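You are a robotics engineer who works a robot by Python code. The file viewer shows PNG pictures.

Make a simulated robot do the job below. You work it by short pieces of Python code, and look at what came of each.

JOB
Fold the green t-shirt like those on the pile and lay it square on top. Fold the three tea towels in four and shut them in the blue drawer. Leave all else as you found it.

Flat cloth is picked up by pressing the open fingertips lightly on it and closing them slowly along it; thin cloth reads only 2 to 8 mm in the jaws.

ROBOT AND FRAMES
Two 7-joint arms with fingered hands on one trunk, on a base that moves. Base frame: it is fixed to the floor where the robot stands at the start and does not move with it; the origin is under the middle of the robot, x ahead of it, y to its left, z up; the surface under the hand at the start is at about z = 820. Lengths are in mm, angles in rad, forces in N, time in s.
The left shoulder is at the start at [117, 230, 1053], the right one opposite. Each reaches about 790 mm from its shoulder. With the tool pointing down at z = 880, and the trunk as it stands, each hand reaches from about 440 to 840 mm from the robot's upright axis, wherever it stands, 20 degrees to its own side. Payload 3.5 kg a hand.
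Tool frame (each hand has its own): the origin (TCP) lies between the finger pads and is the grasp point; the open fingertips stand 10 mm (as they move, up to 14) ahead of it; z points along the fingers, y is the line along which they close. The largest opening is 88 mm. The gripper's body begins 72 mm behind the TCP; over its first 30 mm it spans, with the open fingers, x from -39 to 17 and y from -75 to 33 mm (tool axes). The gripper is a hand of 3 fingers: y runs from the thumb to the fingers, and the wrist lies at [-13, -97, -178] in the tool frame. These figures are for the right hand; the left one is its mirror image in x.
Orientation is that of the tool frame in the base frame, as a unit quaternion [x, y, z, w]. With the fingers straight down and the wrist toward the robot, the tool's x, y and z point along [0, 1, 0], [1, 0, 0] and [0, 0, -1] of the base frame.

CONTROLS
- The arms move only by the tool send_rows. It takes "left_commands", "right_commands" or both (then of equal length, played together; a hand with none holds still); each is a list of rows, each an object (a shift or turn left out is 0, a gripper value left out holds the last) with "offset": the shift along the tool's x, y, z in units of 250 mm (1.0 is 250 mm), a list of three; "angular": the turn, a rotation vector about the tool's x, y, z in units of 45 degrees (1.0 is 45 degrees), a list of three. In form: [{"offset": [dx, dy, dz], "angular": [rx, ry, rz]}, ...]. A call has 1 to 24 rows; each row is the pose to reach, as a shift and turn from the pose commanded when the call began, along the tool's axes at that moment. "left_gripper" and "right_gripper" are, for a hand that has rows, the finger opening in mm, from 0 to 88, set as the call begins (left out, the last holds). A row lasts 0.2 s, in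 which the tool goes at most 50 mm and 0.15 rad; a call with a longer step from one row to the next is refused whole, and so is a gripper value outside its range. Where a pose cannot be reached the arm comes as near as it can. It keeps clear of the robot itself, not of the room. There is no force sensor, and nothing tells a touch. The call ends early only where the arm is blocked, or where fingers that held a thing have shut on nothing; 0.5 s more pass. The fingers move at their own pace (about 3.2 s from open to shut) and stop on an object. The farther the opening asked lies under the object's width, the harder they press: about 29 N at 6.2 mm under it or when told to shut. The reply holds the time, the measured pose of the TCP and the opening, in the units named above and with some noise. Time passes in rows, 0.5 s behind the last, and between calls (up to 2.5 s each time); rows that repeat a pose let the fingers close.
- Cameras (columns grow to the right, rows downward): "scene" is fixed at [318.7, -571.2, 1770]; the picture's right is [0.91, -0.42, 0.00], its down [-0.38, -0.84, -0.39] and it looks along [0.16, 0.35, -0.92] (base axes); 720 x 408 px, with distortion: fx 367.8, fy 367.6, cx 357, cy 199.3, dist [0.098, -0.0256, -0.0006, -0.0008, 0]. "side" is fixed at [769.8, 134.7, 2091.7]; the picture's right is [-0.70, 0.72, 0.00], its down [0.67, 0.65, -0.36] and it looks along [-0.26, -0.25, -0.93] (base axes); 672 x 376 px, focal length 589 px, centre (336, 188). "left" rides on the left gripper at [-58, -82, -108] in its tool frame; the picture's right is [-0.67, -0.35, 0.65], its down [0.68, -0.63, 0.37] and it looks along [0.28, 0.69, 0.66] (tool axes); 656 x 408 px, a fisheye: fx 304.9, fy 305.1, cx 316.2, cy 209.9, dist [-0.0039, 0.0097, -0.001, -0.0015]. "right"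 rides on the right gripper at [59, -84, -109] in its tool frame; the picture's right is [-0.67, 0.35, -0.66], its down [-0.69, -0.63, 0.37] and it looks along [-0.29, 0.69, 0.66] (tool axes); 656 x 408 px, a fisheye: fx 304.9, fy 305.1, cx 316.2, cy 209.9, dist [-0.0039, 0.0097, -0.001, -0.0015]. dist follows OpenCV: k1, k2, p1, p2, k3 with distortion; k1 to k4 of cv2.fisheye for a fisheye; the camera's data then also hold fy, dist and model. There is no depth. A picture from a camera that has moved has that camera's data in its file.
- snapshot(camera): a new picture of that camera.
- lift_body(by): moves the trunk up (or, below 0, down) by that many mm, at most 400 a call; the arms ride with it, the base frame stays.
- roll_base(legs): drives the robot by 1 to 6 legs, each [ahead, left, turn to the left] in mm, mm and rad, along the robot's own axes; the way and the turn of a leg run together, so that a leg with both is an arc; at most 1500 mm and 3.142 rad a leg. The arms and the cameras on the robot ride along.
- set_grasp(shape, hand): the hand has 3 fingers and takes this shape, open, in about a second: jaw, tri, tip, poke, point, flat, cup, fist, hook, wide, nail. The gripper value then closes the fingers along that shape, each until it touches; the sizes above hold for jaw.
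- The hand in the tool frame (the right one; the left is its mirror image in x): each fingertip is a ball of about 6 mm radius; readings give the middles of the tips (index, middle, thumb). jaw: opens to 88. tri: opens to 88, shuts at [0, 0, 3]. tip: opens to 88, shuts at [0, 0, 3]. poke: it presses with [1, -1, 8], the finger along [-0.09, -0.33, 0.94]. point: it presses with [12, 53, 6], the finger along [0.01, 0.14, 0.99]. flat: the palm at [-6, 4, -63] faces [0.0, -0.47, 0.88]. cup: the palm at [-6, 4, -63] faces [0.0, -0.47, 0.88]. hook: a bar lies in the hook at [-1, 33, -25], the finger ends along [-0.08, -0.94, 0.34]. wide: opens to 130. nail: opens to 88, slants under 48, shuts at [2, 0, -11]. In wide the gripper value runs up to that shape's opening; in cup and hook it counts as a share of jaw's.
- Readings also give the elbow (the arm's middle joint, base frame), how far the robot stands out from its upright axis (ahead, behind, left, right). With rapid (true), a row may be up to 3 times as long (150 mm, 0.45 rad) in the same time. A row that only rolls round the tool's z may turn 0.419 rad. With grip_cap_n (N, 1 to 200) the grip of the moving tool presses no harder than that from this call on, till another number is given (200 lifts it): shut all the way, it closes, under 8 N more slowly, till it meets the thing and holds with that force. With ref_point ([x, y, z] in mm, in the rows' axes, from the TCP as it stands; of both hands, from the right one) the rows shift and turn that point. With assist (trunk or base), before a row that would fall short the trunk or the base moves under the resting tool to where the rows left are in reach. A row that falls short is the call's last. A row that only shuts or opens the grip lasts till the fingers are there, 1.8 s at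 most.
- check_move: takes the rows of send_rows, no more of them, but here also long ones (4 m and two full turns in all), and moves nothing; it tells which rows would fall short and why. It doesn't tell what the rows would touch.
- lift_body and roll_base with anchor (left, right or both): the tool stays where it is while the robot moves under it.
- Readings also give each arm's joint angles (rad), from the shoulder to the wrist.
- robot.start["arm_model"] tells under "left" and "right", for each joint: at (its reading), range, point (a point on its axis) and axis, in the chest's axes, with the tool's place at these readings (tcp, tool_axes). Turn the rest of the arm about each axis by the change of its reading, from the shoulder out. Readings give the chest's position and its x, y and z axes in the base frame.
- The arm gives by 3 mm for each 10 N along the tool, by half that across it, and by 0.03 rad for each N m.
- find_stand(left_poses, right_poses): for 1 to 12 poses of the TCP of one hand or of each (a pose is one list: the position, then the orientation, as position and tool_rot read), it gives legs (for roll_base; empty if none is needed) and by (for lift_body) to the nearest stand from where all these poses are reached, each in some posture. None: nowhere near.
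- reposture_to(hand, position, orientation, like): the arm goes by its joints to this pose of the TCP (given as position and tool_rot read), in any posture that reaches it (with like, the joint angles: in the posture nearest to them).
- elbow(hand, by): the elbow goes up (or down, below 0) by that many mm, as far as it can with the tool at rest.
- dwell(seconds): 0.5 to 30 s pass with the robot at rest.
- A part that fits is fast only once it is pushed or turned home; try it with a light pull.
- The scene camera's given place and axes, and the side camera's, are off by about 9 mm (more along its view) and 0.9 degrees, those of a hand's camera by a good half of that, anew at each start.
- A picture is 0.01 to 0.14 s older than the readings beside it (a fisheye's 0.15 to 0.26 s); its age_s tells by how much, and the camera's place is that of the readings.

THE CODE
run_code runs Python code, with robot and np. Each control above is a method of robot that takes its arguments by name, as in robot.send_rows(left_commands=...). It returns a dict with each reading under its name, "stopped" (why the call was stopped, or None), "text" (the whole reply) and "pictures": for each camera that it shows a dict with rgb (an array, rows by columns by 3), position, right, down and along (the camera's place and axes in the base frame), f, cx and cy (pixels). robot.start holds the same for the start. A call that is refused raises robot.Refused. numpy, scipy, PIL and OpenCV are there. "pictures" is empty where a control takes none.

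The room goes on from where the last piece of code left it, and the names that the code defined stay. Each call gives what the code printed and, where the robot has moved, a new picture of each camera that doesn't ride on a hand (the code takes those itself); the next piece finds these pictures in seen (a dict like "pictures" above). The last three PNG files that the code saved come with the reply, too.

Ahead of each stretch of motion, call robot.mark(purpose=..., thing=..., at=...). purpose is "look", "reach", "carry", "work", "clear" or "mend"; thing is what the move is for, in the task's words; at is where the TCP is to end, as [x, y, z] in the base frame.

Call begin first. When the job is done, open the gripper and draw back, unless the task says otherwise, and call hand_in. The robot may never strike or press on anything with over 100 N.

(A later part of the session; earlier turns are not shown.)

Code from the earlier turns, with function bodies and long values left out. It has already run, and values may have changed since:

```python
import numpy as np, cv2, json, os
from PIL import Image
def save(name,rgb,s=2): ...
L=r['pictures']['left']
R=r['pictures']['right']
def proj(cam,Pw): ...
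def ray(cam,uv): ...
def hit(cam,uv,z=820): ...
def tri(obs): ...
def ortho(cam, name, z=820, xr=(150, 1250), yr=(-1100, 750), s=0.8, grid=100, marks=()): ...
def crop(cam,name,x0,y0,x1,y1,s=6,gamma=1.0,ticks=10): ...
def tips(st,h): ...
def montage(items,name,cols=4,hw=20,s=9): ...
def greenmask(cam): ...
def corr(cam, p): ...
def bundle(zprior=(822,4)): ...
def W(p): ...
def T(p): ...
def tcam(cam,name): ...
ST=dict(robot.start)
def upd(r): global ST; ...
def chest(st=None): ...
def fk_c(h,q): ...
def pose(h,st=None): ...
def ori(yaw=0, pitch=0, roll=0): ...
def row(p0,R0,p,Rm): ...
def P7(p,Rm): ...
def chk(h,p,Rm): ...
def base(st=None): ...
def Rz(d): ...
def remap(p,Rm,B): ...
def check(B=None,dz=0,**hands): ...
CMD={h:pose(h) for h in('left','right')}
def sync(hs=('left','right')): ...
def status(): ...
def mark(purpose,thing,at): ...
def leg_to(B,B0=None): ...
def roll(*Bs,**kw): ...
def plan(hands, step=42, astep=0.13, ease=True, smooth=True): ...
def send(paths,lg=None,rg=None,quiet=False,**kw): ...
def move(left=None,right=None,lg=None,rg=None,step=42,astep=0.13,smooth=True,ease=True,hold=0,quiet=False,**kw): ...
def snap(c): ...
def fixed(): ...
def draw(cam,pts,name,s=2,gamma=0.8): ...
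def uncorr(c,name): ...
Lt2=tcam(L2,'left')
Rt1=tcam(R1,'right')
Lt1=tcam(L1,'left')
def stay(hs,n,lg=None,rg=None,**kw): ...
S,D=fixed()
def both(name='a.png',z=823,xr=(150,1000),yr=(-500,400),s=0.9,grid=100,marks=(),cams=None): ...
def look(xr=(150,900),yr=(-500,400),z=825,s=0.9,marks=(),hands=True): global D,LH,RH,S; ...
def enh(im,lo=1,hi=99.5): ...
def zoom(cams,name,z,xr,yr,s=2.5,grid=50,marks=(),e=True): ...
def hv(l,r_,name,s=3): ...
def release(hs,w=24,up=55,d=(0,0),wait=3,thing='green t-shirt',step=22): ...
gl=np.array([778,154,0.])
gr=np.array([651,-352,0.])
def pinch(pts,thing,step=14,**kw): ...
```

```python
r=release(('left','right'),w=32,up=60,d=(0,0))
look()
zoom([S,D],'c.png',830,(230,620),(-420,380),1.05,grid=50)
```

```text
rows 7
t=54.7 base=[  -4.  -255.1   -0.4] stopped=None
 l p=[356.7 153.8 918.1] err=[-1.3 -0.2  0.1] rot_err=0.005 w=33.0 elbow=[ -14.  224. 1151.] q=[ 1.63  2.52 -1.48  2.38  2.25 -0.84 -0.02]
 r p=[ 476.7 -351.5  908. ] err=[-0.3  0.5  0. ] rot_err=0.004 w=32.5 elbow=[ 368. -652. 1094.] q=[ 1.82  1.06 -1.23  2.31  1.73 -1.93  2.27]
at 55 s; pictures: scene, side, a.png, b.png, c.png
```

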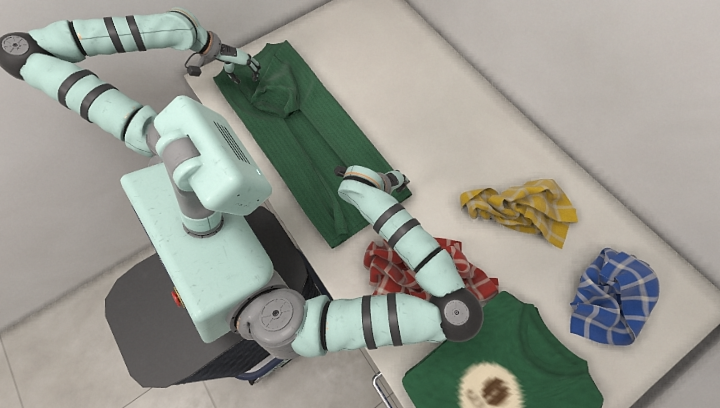

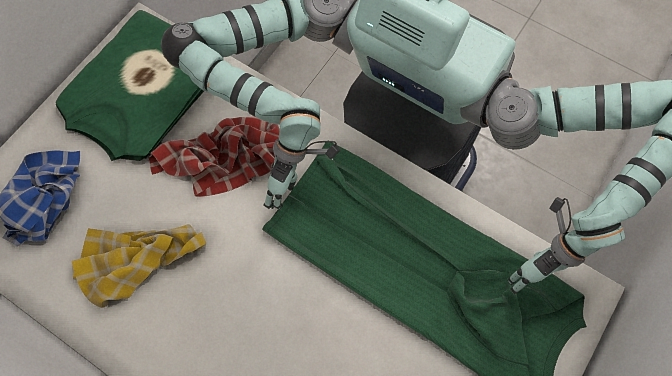

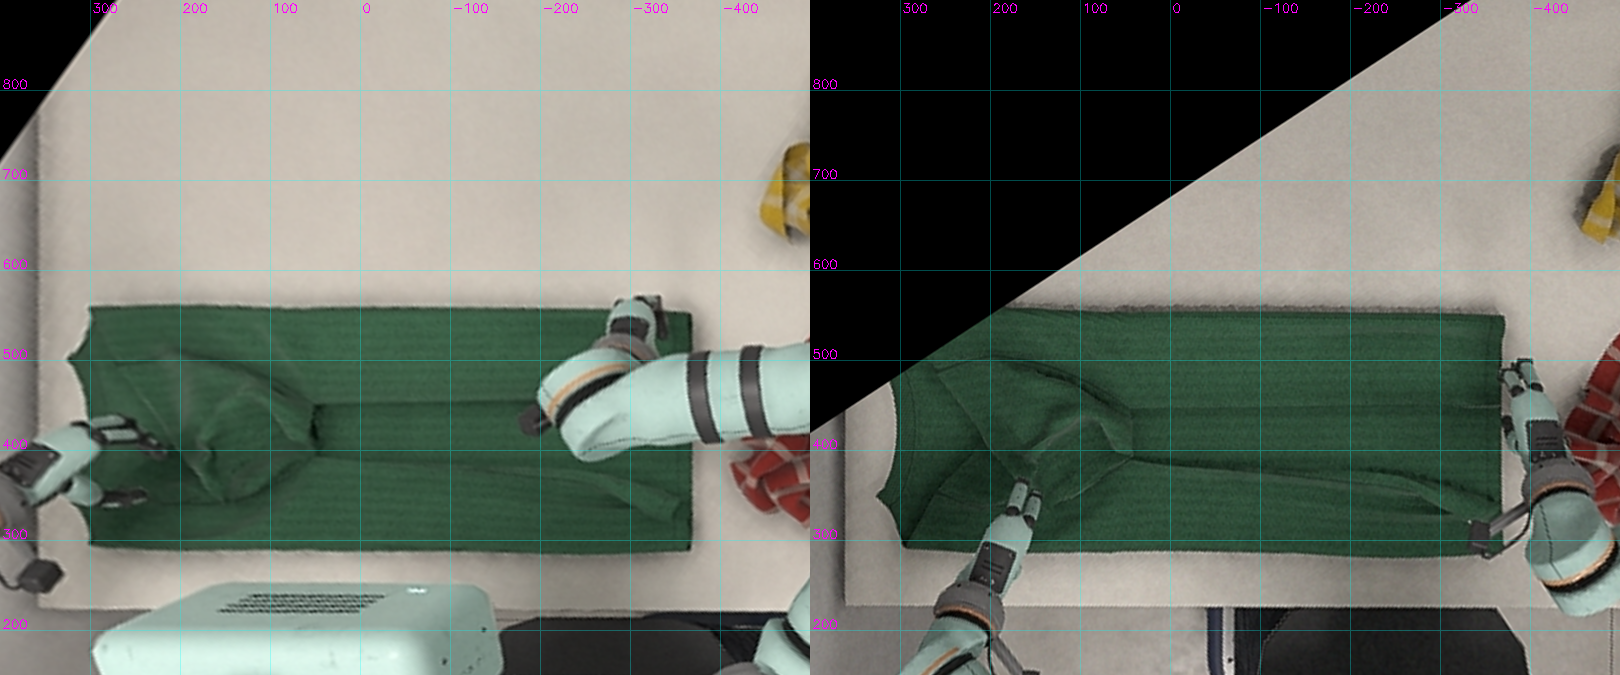

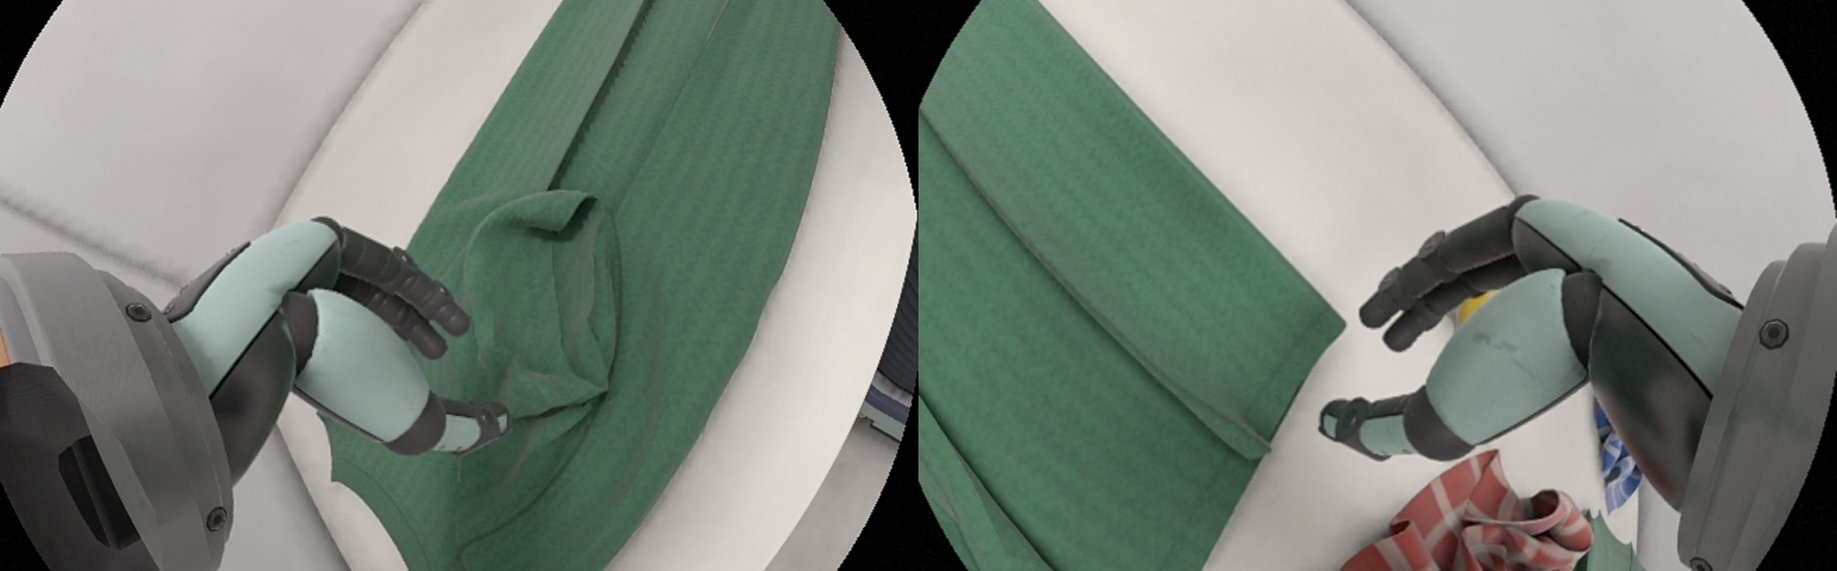

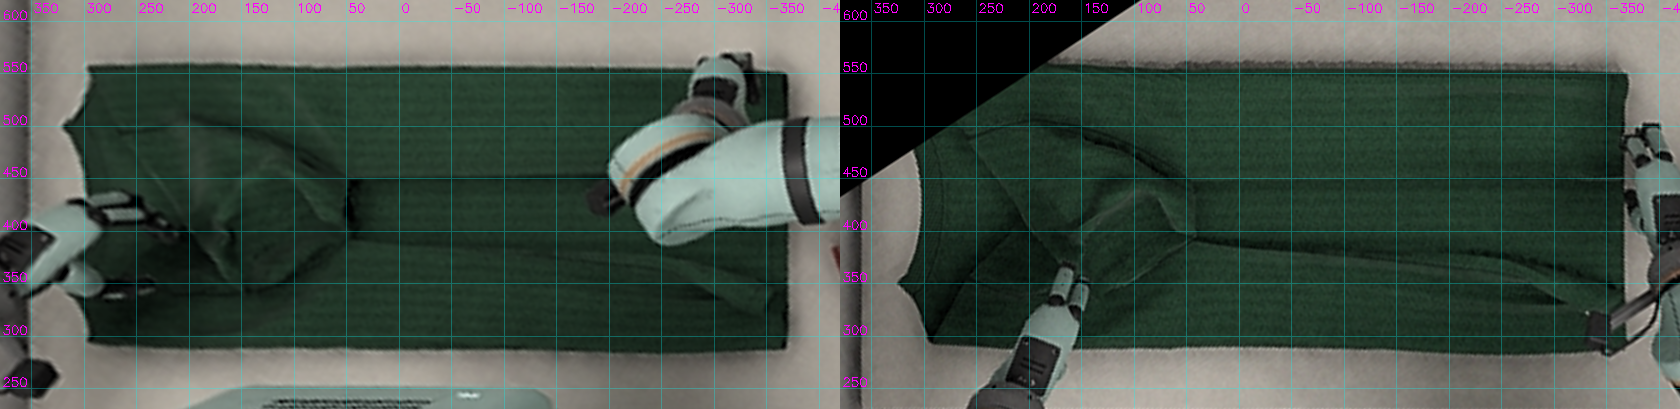

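```python
def hitp(cam,uv,ax,val):
    D_=ray(cam,uv);p=np.asarray(cam['position']);return p+D_*(val-p[ax])/D_[ax]
Rt=tcam(R,'right');Lt=tcam(L,'left')
print('right wall',[hitp(Rt,uv,0,979).round(0) for uv in[(540,171),(590,145),(640,119)]],[hitp(Rt1,uv,0,979).round(0) for uv in[(520,155),(580,124),(630,96)]])
print('left wall',[hitp(Lt1,uv,0,979).round(0) for uv in[(5,139),(60,168),(125,202)]],[hitp(Lt2,uv,0,979).round(0) for uv in[(5,133),(70,163),(135,195)]])
def tob(p,Rm,B,B2):
    Rr=Rz(B2[2]-B[2]);return Rr@(np.asarray(p,float)-[B[0],B[1],0])+[B2[0],B2[1],0],Rr@Rm
A=(0,-232,50);Bs=(-70,-545,35)
l1=[([306,255,900],ori(50)),([306,285,830],ori(50)),([295,140,1050],ori(55))]
r1=[([543,255,900],ori(70)),([543,286,830],ori(70)),([533,170,1050],ori(75))]
print('after ride',tob(*l1[-1],A,Bs)[0],tob(*r1[-1],A,Bs)[0])
l2=[([305,-352,850],ori(45))];r2=[([540,-352,850],ori(65))]
print(check(A,left=l1+[tob(*x,Bs,A) for x in l2],right=r1+[tob(*x,Bs,A) for x in r2]))
```

```text
right wall [array([  979., -1041.,  1085.]), array([  979., -1036.,  1271.]), array([  979., -1038.,  1468.])] [array([  979., -1037.,  1044.]), array([  979., -1037.,  1273.]), array([  979., -1035.,  1479.])]
left wall [array([ 979.,  348., 1559.]), array([ 979.,  353., 1348.]), array([ 979.,  368., 1106.])] [array([ 979.,  361., 1250.]), array([ 979.,  354., 1046.]), array([979., 357., 846.])]
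after ride [ 311.22880353 -262.02721093 1050.        ] [ 548.88372154 -294.64836887 1050.        ]
every row is in reach
at 55 s; pictures: scene, side
```

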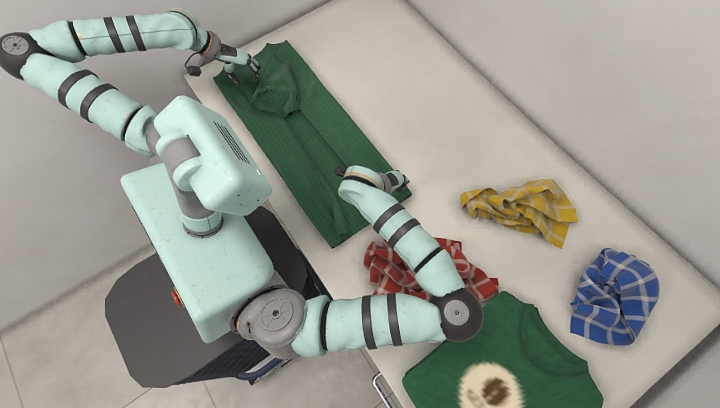

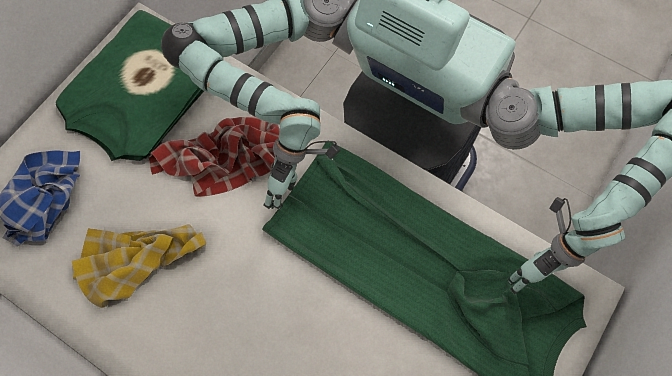

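```python
A=(-24,-230,50);Bs=(-80,-520,36)
l1=[([306,250,900],ori(50)),([306,285,830],ori(50)),([300,160,1030],ori(55))]
r1=[([543,250,900],ori(70)),([543,286,830],ori(70)),([536,190,1010],ori(75))]
print('after ride',tob(*l1[-1],A,Bs)[0],tob(*r1[-1],A,Bs)[0])
c=check(A,left=l1+[tob(*x,Bs,A) for x in l2],right=r1+[tob(*x,Bs,A) for x in r2]);print(c)
if c.startswith('every'):
    mark('reach','green t-shirt',[306,250,900])
    pl=remap(*l1[0],A);pr=remap(*r1[0],A);print(pl[0],pr[0])
    move(left=[([520,30,925],ori(-15)),pl],right=[([600,-352,912],ori(8)),pr],lg=30,rg=30)
    roll(A)
    look()
```

```text
after ride [ 328.7253546  -219.96736093 1030.        ] [ 564.97280287 -247.9520565  1010.        ]
every row is in reach
[ 576.20553334 -203.39229978  900.        ] [ 727.29477247 -385.98759495  900.        ]
rows 12
t=58.4 base=[  -4.  -255.1   -0.4] stopped=None
 l p=[ 574.1 -203.2  899.9] err=[-2.1  0.2 -0.1] rot_err=0.004 w=30.8 elbow=[ 396.   86. 1097.] q=[ 1.89  0.89 -1.36  1.88  1.6  -1.69  1.98]
 r p=[ 726.3 -385.4  900.1] err=[-1.   0.6  0.1] rot_err=0.006 w=30.3 elbow=[ 402. -591. 1031.] q=[ 1.66  0.77 -0.98  1.16  1.57 -1.37  0.78]
t=61.4 base=[ -22.8 -231.5   49.2] stopped=None
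 l p=[309.8 242.1 900.2] err=[0. 0. 0.] rot_err=0.000 w=30.8 elbow=[ -26.  293. 1097.] q=[ 1.89  0.9  -1.36  1.88  1.6  -1.69  1.98]
 r p=[547.5 239.6 900.5] err=[0. 0. 0.] rot_err=0.000 w=30.3 elbow=[ 494. -140. 1031.] q=[ 1.66  0.77 -0.98  1.16  1.57 -1.37  0.78]
at 61 s; pictures: scene, side, a.png, b.png
```

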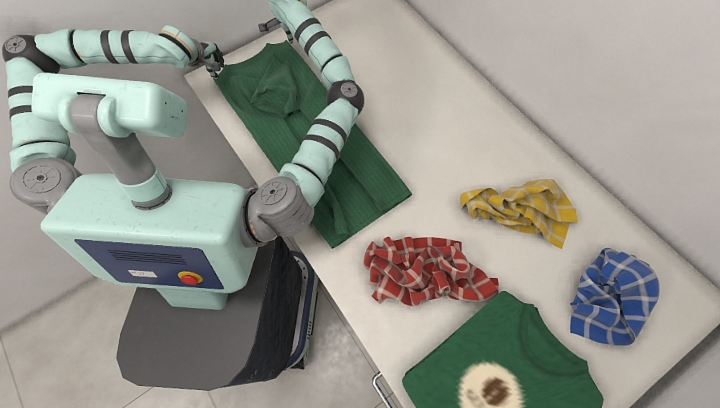

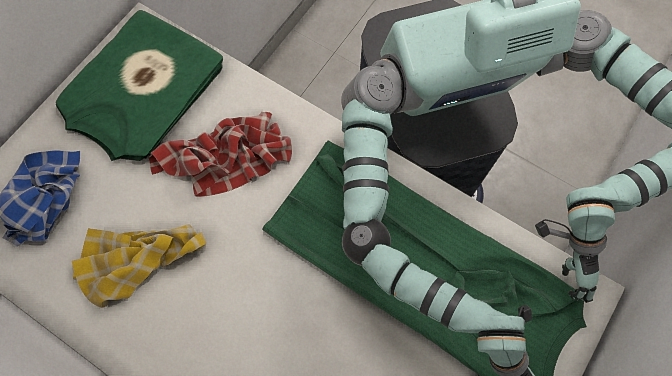

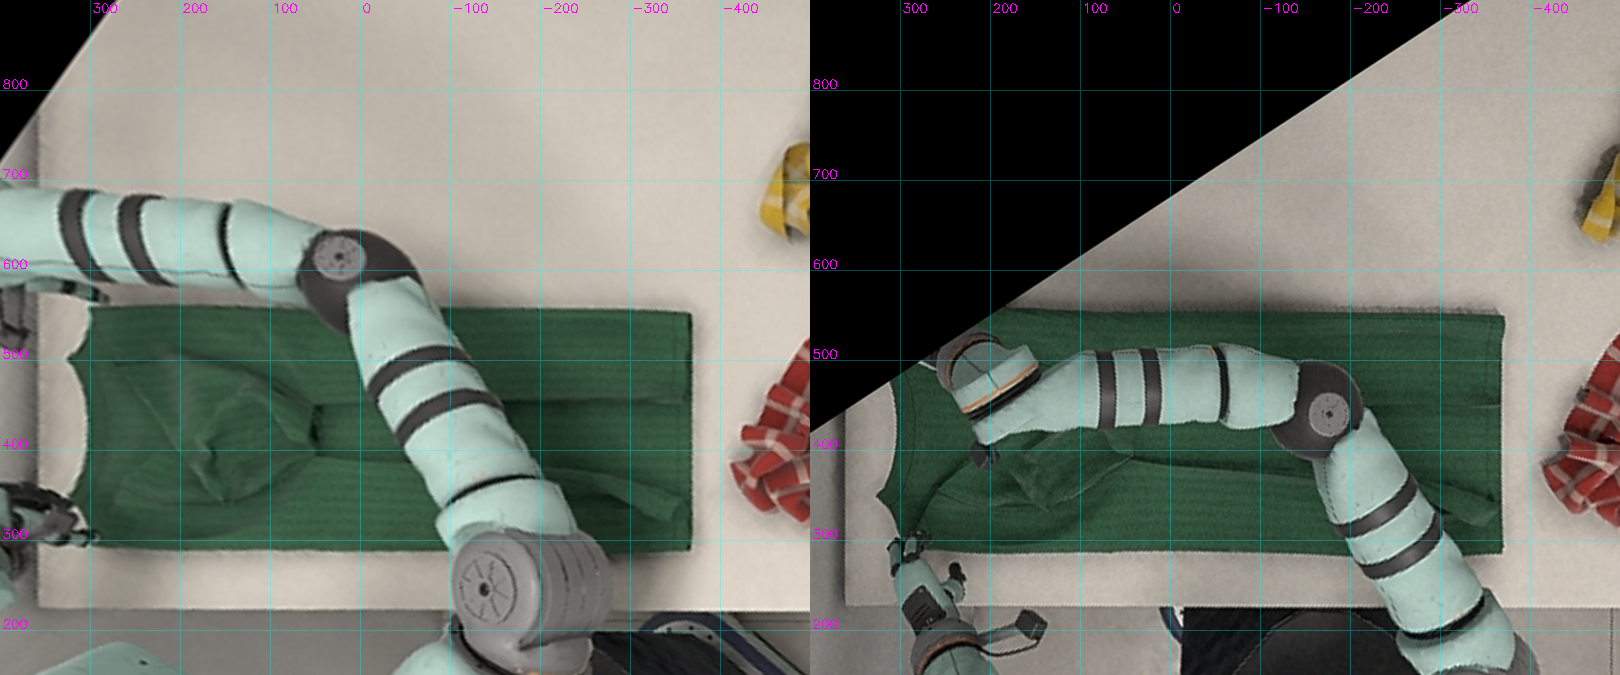

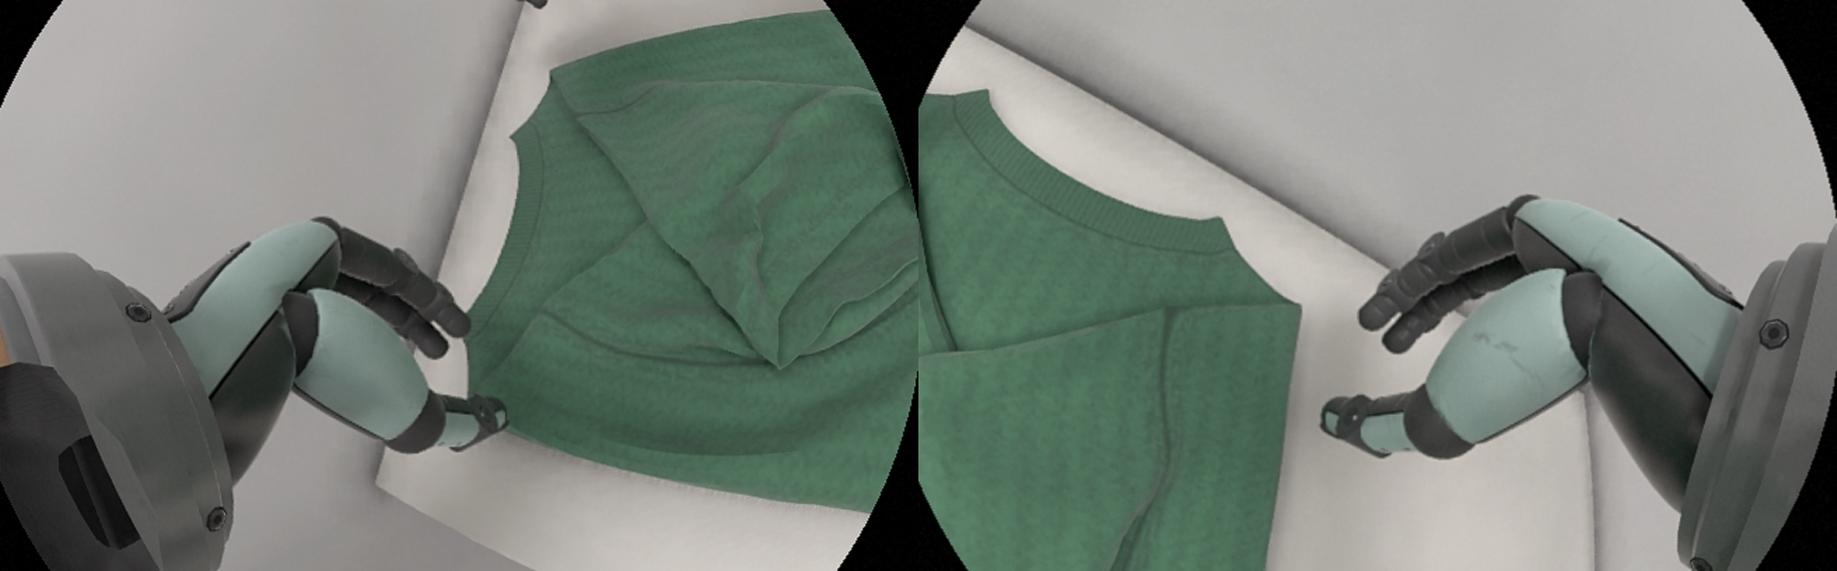

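```python
print(hit(RH,(1301/1.4-656,305/1.4),826),hit(RH,(1222/1.4-656,218/1.4),823),hit(LH,(552/1.4,70/1.4),826))
gl=np.array([310,288,831.]);gr=np.array([540,289,831.])
mark('reach','green t-shirt',gl)
r=upd(robot.elbow(hand='left',by=100));status()
r=move(left=[(gl+[0,-8,35],ori(55)),(gl+[0,0,15],ori(55))],right=[(gr+[0,-8,35],ori(78)),(gr+[0,0,15],ori(78))],step=24)
LH=snap('left');RH=snap('right')
zoom([LH],'a.png',825,(240,400),(210,370),4,marks=T(tips(ST,'left')));zoom([RH],'b.png',825,(460,620),(210,370),4,marks=T(tips(ST,'right')))
```

```text
[559.36770929 299.60637511 826.        ] [502.09034243 329.27329999 823.        ] [560.15466814 300.00648237 826.        ]
t=62.5 base=[ -22.8 -231.6   49.2] stopped=None
 l p=[310.2 241.5 900.2] err=[ 0.4 -0.6  0. ] rot_err=0.000 w=30.8 elbow=[ -18.  256. 1192.] q=[ 2.3   0.88 -1.88  1.88  1.62 -1.24  1.96]
 r p=[547.9 239.2 900.1] err=[ 0.3 -0.5 -0.4] rot_err=0.003 w=30.3 elbow=[ 494. -140. 1031.] q=[ 1.66  0.77 -0.98  1.16  1.57 -1.37  0.78]
rows 5
t=63.9 base=[ -22.8 -231.6   49.2] stopped=None
 l p=[309.9 287.6 846.1] err=[-0.1 -0.4  0.1] rot_err=0.004 w=30.8 elbow=[ -10.  270. 1155.] q=[ 2.17  0.86 -1.92  1.78  1.49 -1.2   2.01]
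 r p=[540.3 289.7 845.5] err=[ 0.3  0.7 -0.5] rot_err=0.002 w=30.3 elbow=[ 452.  -88. 1008.] q=[ 1.65  0.53 -0.94  0.77  1.56 -1.2   0.38]
at 64 s; pictures: scene, side, a.png, b.png
```

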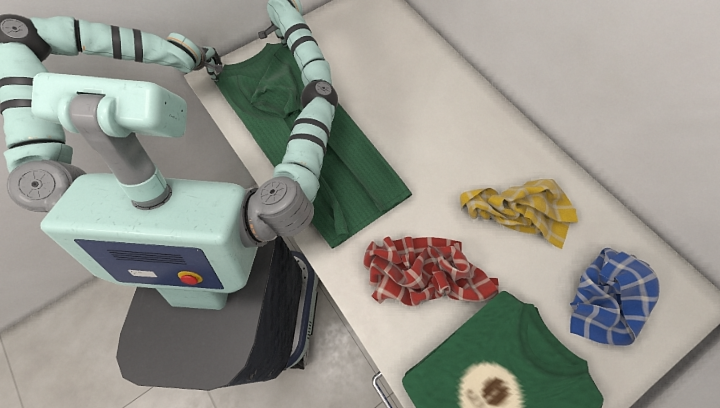

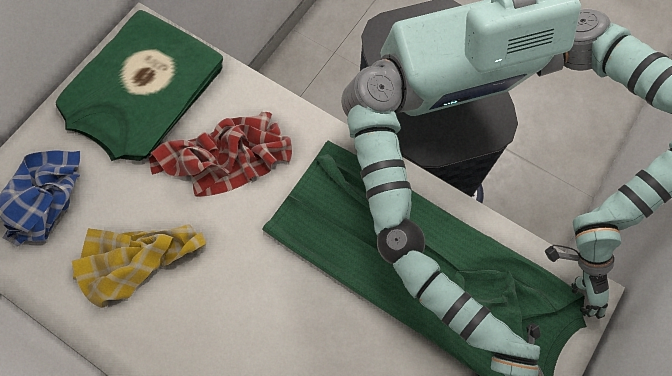

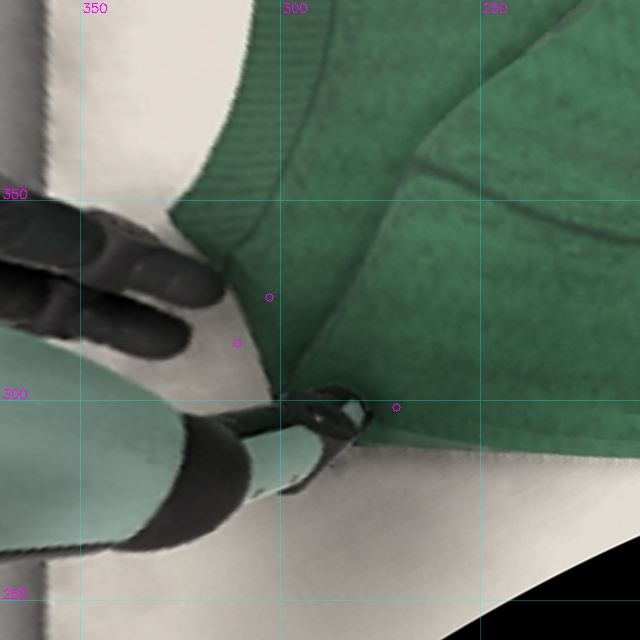

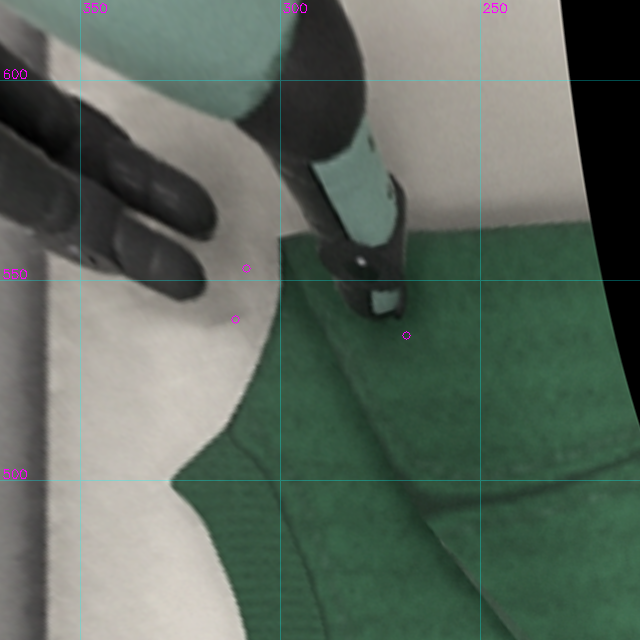

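```python
r=pinch({'left':np.array([309,288,830.5]),'right':np.array([541,288,831.])},'green t-shirt')
S,D=fixed();both('a.png',825,(150,700),(-500,400),0.9)
mark('work','green t-shirt',[298,165,1025])
r=move(left=[([307,270,880],ori(55)),([298,165,1025],ori(58))],right=[([540,274,878],ori(78)),([530,188,1010],ori(81))],step=34)
LH=snap('left');RH=snap('right')
im=np.hstack([enh(LH['rgb']),enh(RH['rgb'])]);Image.fromarray(cv2.resize(im,None,fx=1.4,fy=1.4)).save('b.png')
```

```text
rows 1
t=67.3 base=[ -22.8 -231.6   49.2] stopped=None
 l p=[309.2 287.  833.8] err=[ 0.2 -1.   3.3] rot_err=0.005 w=0.0 elbow=[  -8.  272. 1147.] q=[ 2.14  0.84 -1.92  1.77  1.46 -1.18  2.02]
 r p=[540.6 288.  833. ] err=[-0.4  0.   2. ] rot_err=0.001 w=0.0 elbow=[ 452.  -88. 1000.] q=[ 1.63  0.52 -0.94  0.76  1.55 -1.18  0.35]
rows 8
t=70.3 base=[ -22.8 -231.6   49.2] stopped=None
 l p=[ 298.8  164.7 1024.7] err=[ 0.8 -0.3 -0.3] rot_err=0.000 w=0.0 elbow=[ -25.  194. 1273.] q=[ 2.64  0.82 -1.82  1.88  2.1  -1.52  2.14]
 r p=[ 529.7  188.2 1009.6] err=[-0.3  0.2 -0.4] rot_err=0.005 w=0.0 elbow=[ 510. -176. 1078.] q=[ 1.75  0.93 -0.86  1.31  1.88 -1.61  0.69]
at 71 s; pictures: scene, side, a.png, b.png
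```

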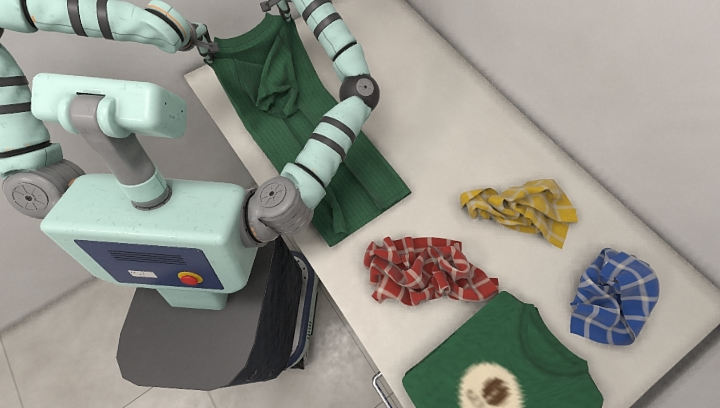

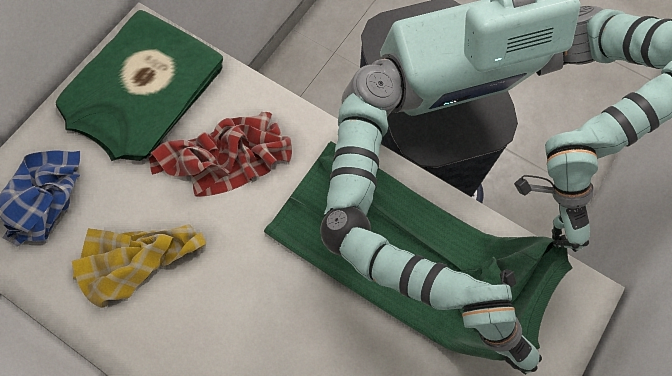

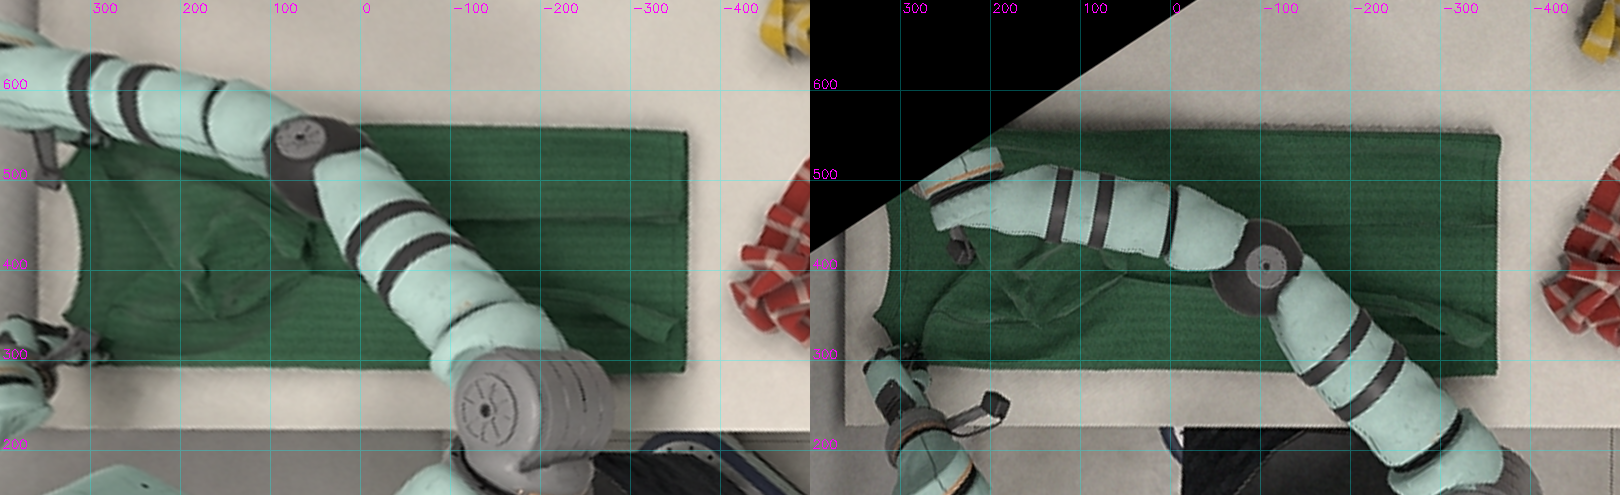

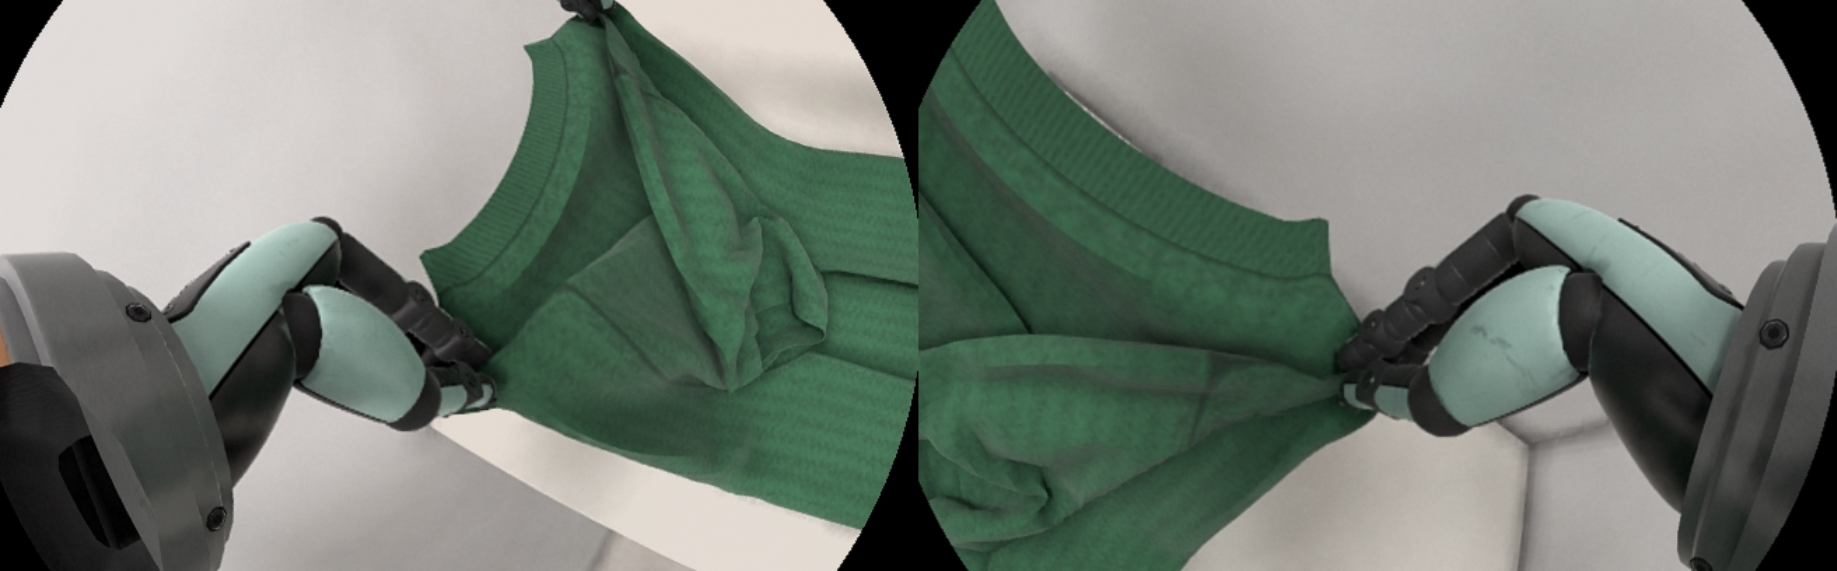

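```python
def base_for(mid_now,mid_then,heading):
    B0=base();Rr=Rz(heading-B0[2]);d=Rr@(np.array([mid_now[0],mid_now[1],0])-[B0[0],B0[1],0])
    return (mid_then[0]-d[0],mid_then[1]-d[1],heading)
Bs=base_for((CMD['left'][0]+CMD['right'][0])/2,(424,-225),37);print(Bs)
B0=base()
for h in('left','right'): print(tob(*CMD[h],B0,Bs)[0])
c=check(Bs,left=[([306,-310,930],ori(48)),([305,-352,850],ori(50))],right=[([538,-315,930],ori(70)),([537,-352,850],ori(72))]);print(c)
if c.startswith('every'):
    mark('work','green t-shirt',[305,-352,850])
    roll(Bs)
    look()
```

```text
(np.float64(-89.35149196197256), np.float64(-531.3547195635738), 37)
[ 308.195171   -211.67740338 1025.        ]
[ 539.804829   -238.32259662 1010.        ]
every row is in reach
t=73.4 base=[ -85.6 -531.8   37.2] stopped=None
 l p=[ 308.4 -211.3 1024.4] err=[0. 0. 0.] rot_err=0.000 w=0.0 elbow=[  -3. -117. 1273.] q=[ 2.64  0.82 -1.82  1.88  2.09 -1.52  2.14]
 r p=[ 539.6 -236.7 1009.2] err=[0. 0. 0.] rot_err=0.000 w=0.0 elbow=[ 444. -589. 1077.] q=[ 1.75  0.93 -0.86  1.31  1.88 -1.61  0.68]
at 74 s; pictures: scene, side, a.png, b.png
```

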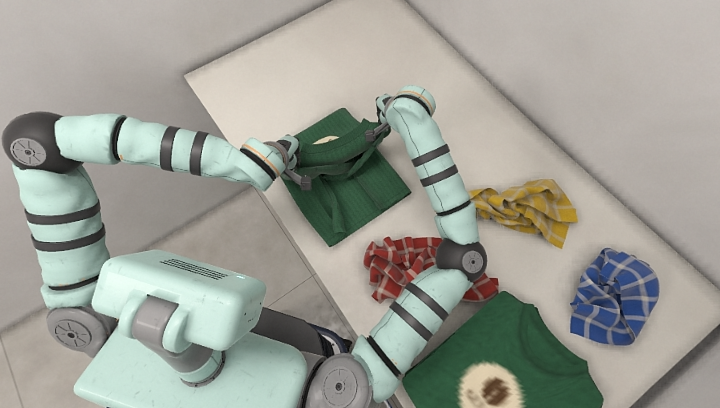

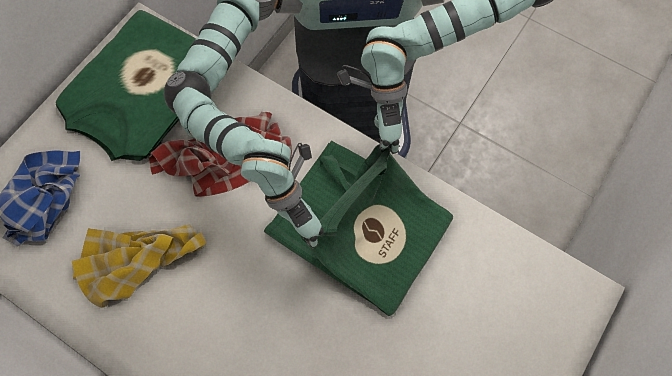

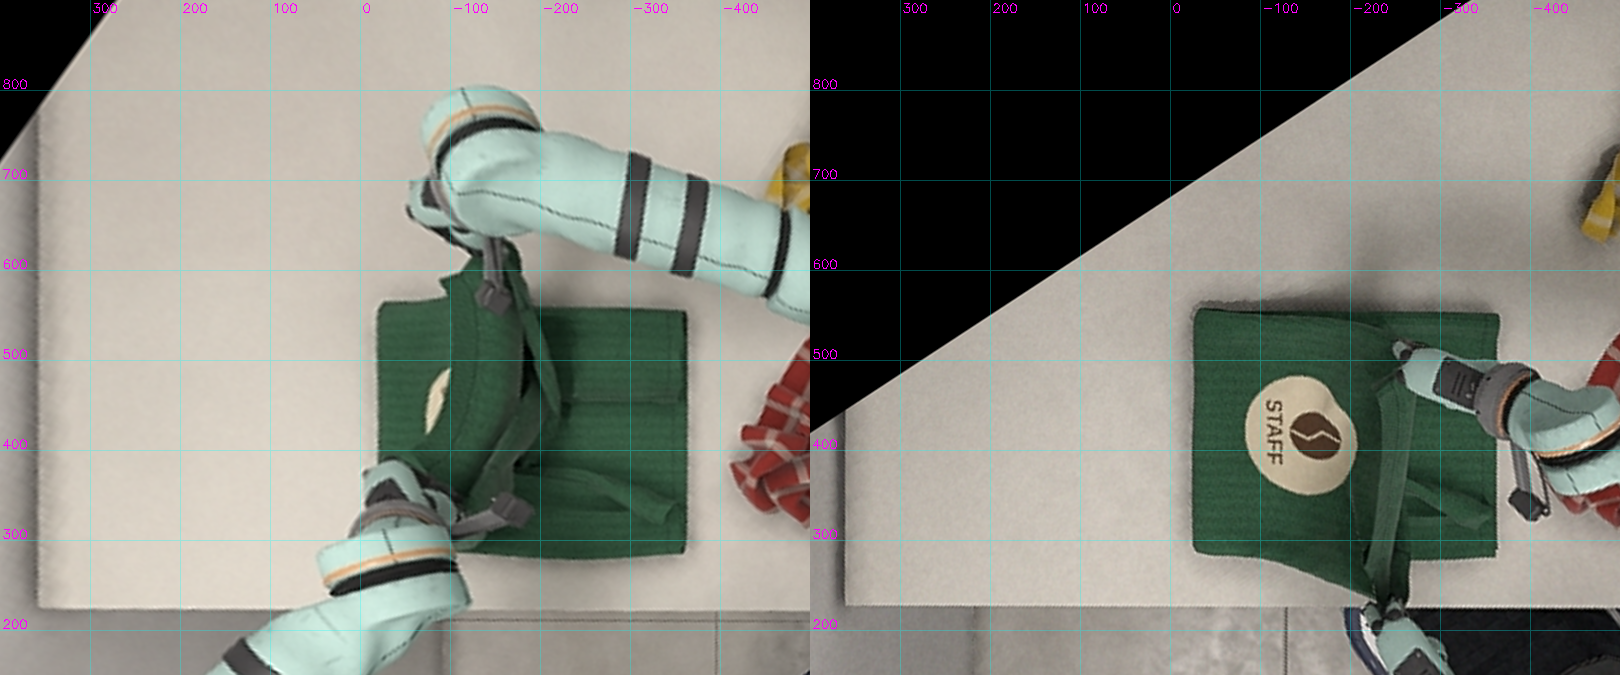

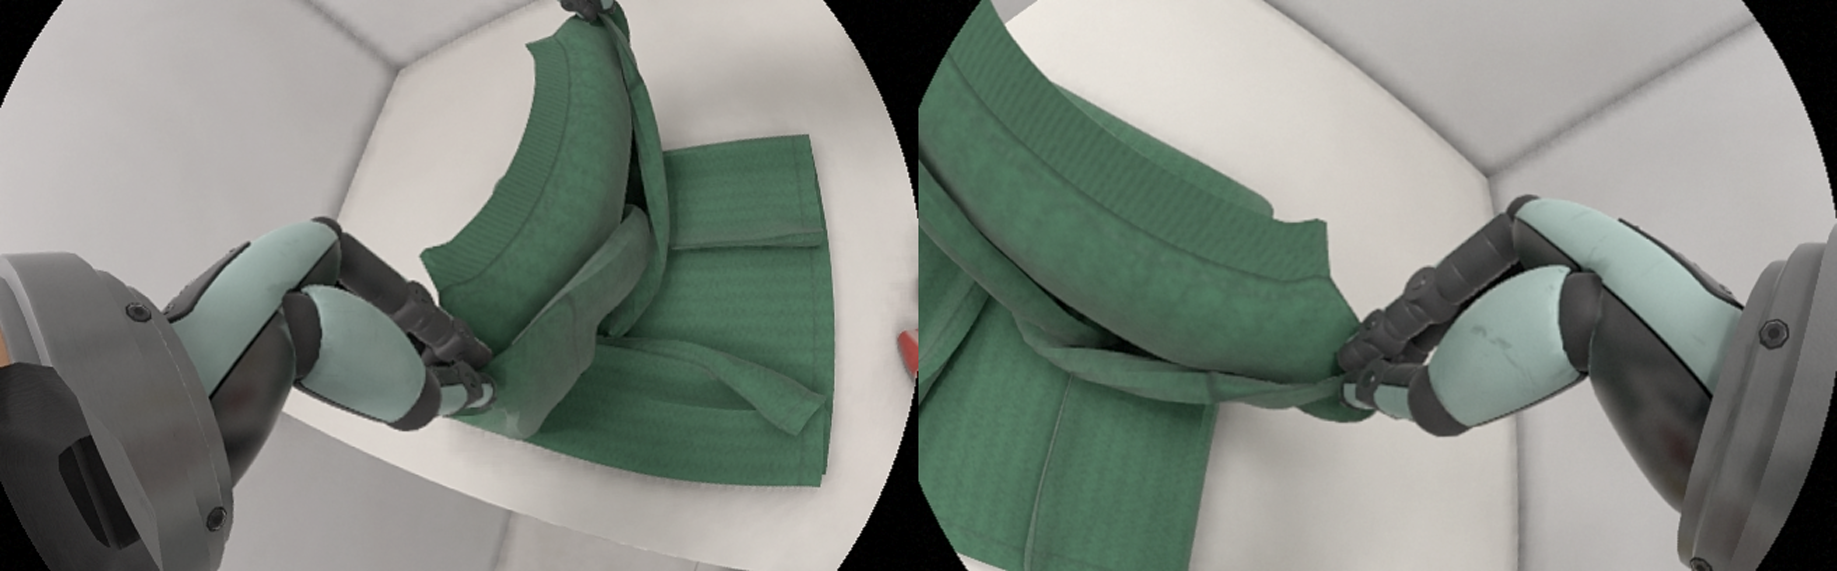

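```python
mark('work','green t-shirt',[305,-335,850])
r=move(left=[([306,-296,935],ori(50)),([304,-335,851],ori(55))],right=[([538,-302,930],ori(73)),([536,-335,851],ori(78))],step=28)
look(xr=(200,700),yr=(-450,50),s=1.7,z=835)
```

```text
rows 9
t=76.1 base=[ -85.5 -531.8   37.2] stopped=None
 l p=[ 303.8 -335.4  851.6] err=[-0.2 -0.4  0.6] rot_err=0.008 w=0.0 elbow=[ 111. -236. 1225.] q=[ 2.58  0.25 -1.94  1.88  1.96 -1.39  2.79]
 r p=[ 535.4 -334.9  851.8] err=[-0.6  0.1  0.8] rot_err=0.007 w=0.0 elbow=[ 442. -706.  993.] q=[ 1.23  1.18 -0.75  1.68  1.78 -1.27  0.38]
at 76 s; pictures: scene, side, a.png, b.png
```

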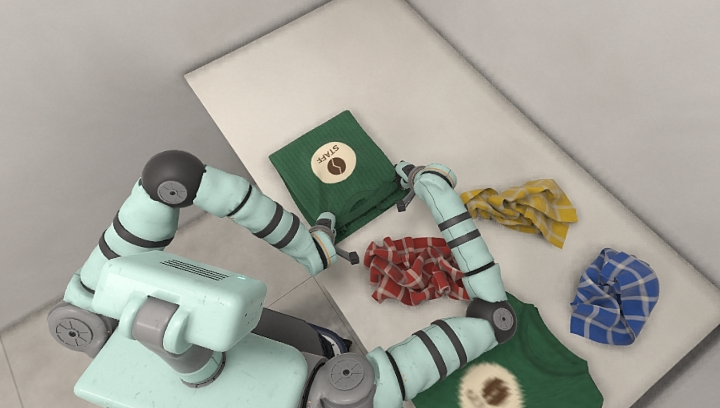

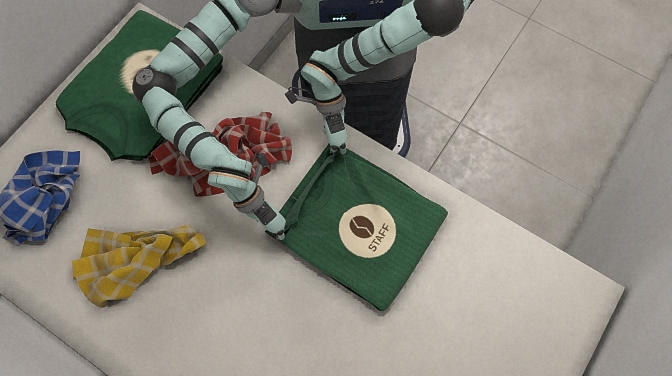

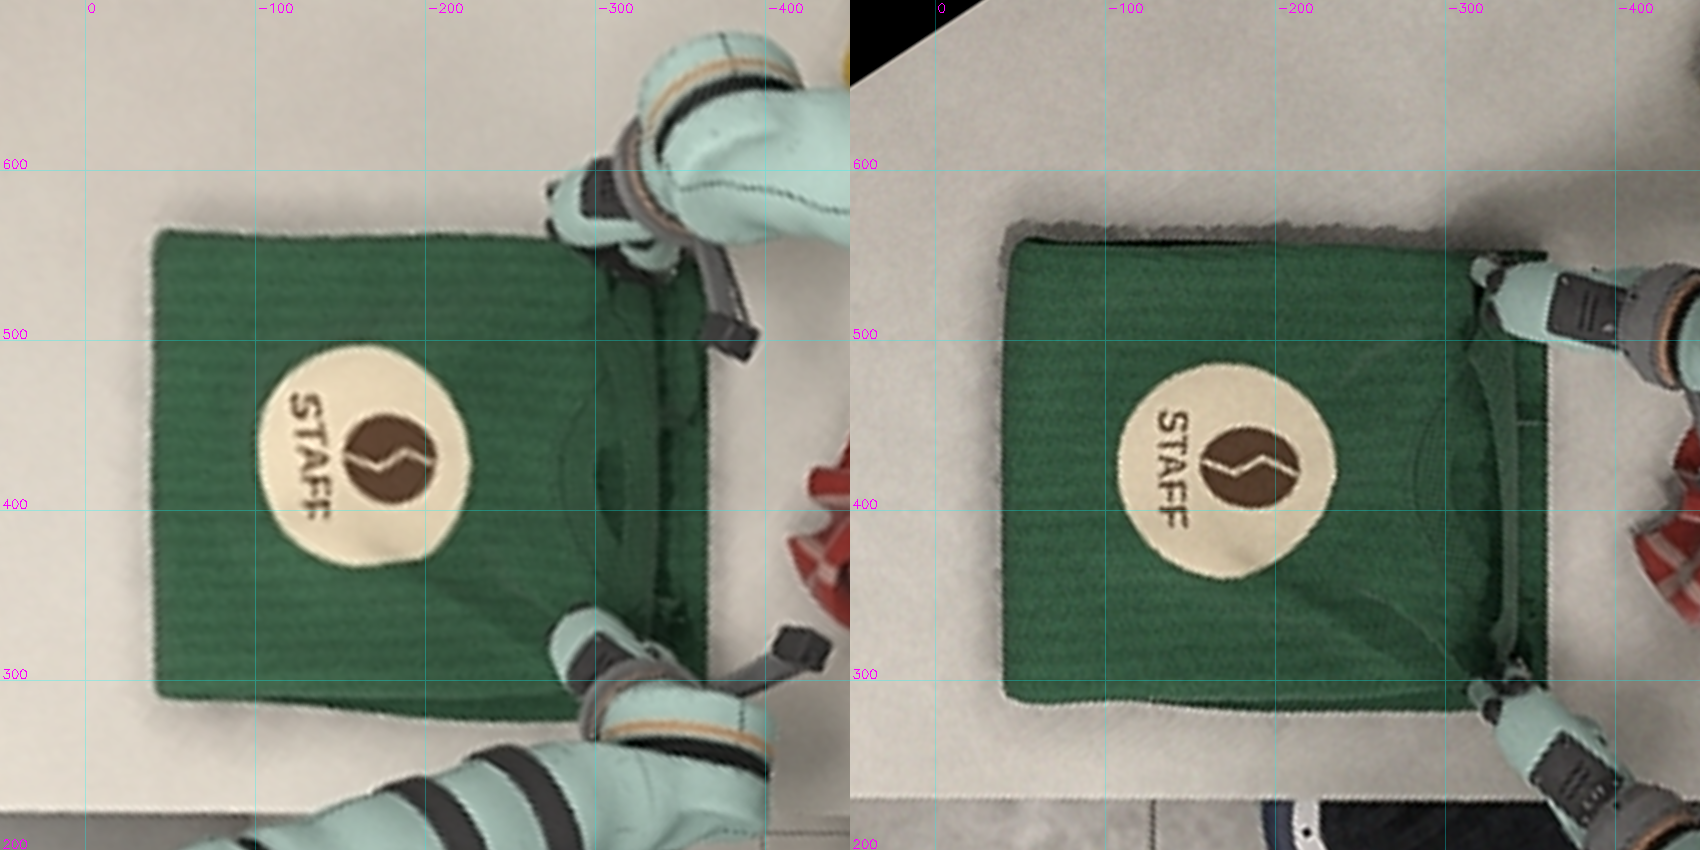

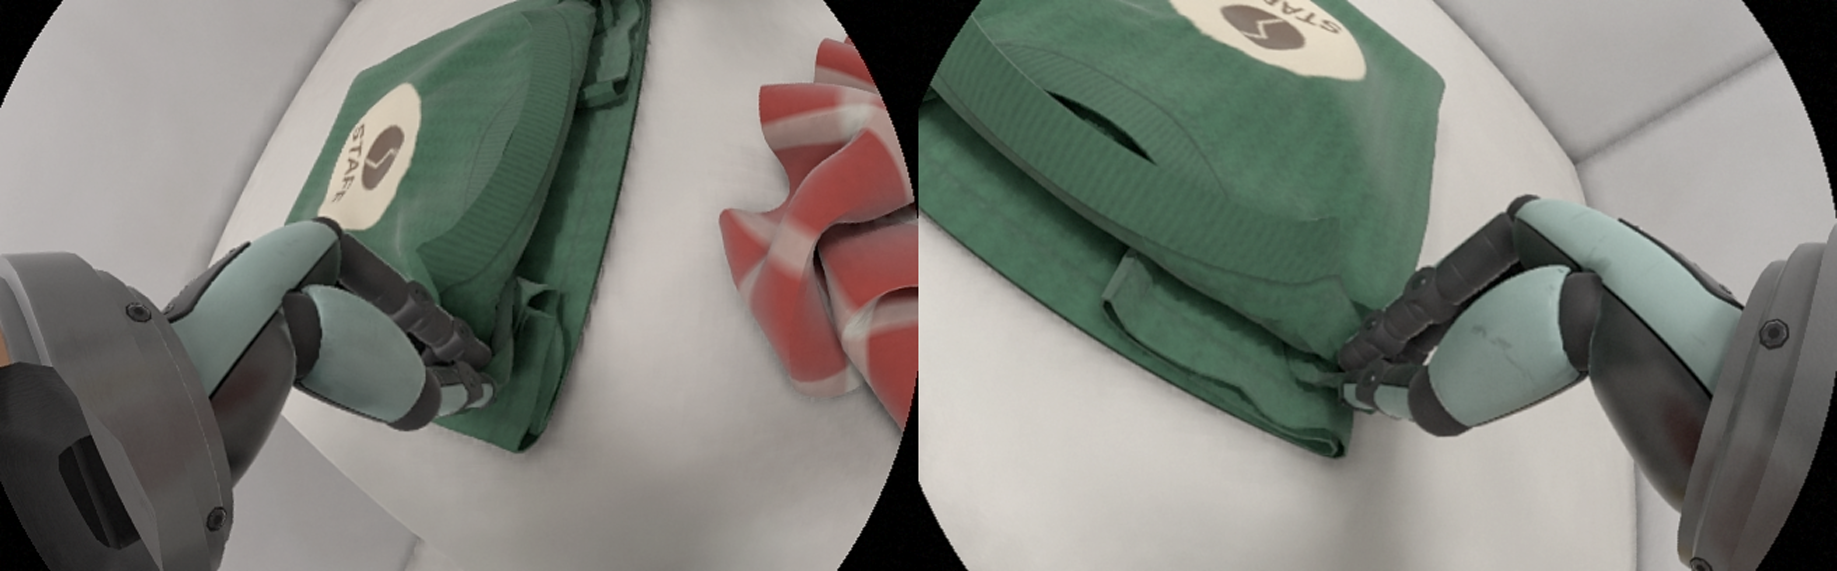

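```python
mark('clear','green t-shirt',[304,-385,915])
pl,Rl=CMD['left'];pr,Rr=CMD['right']
off=[(3,0),(6,0),(10,0),(16,1),(24,2),(33,5),(41,14),(46,30),(48,50),(48,64)]
print(check(left=[(pl+[0,-48,64],Rl)],right=[(pr+[0,-48,64],Rr)]))
r=send({'left':[(pl+[a*0.25,-a,b],Rl) for a,b in off],'right':[(pr+[0,-a,b],Rr) for a,b in off]},lg=30,rg=30)
look(xr=(200,700),yr=(-450,50),s=1.7,z=835)
```

```text
every row is in reach
rows 10
t=79.7 base=[ -85.5 -531.8   37.2] stopped=None
 l p=[ 315.3 -382.9  914.7] err=[-0.7  0.1 -0.3] rot_err=0.007 w=31.6 elbow=[ 118. -225. 1211.] q=[ 2.5   0.26 -1.64  1.75  2.15 -1.8   2.84]
 r p=[ 535.7 -383.5  915. ] err=[-0.3 -0.5  0. ] rot_err=0.007 w=30.1 elbow=[ 434. -747. 1033.] q=[ 1.25  1.36 -0.68  1.77  1.98 -1.36  0.38]
at 80 s; pictures: scene, side, a.png, b.png
```

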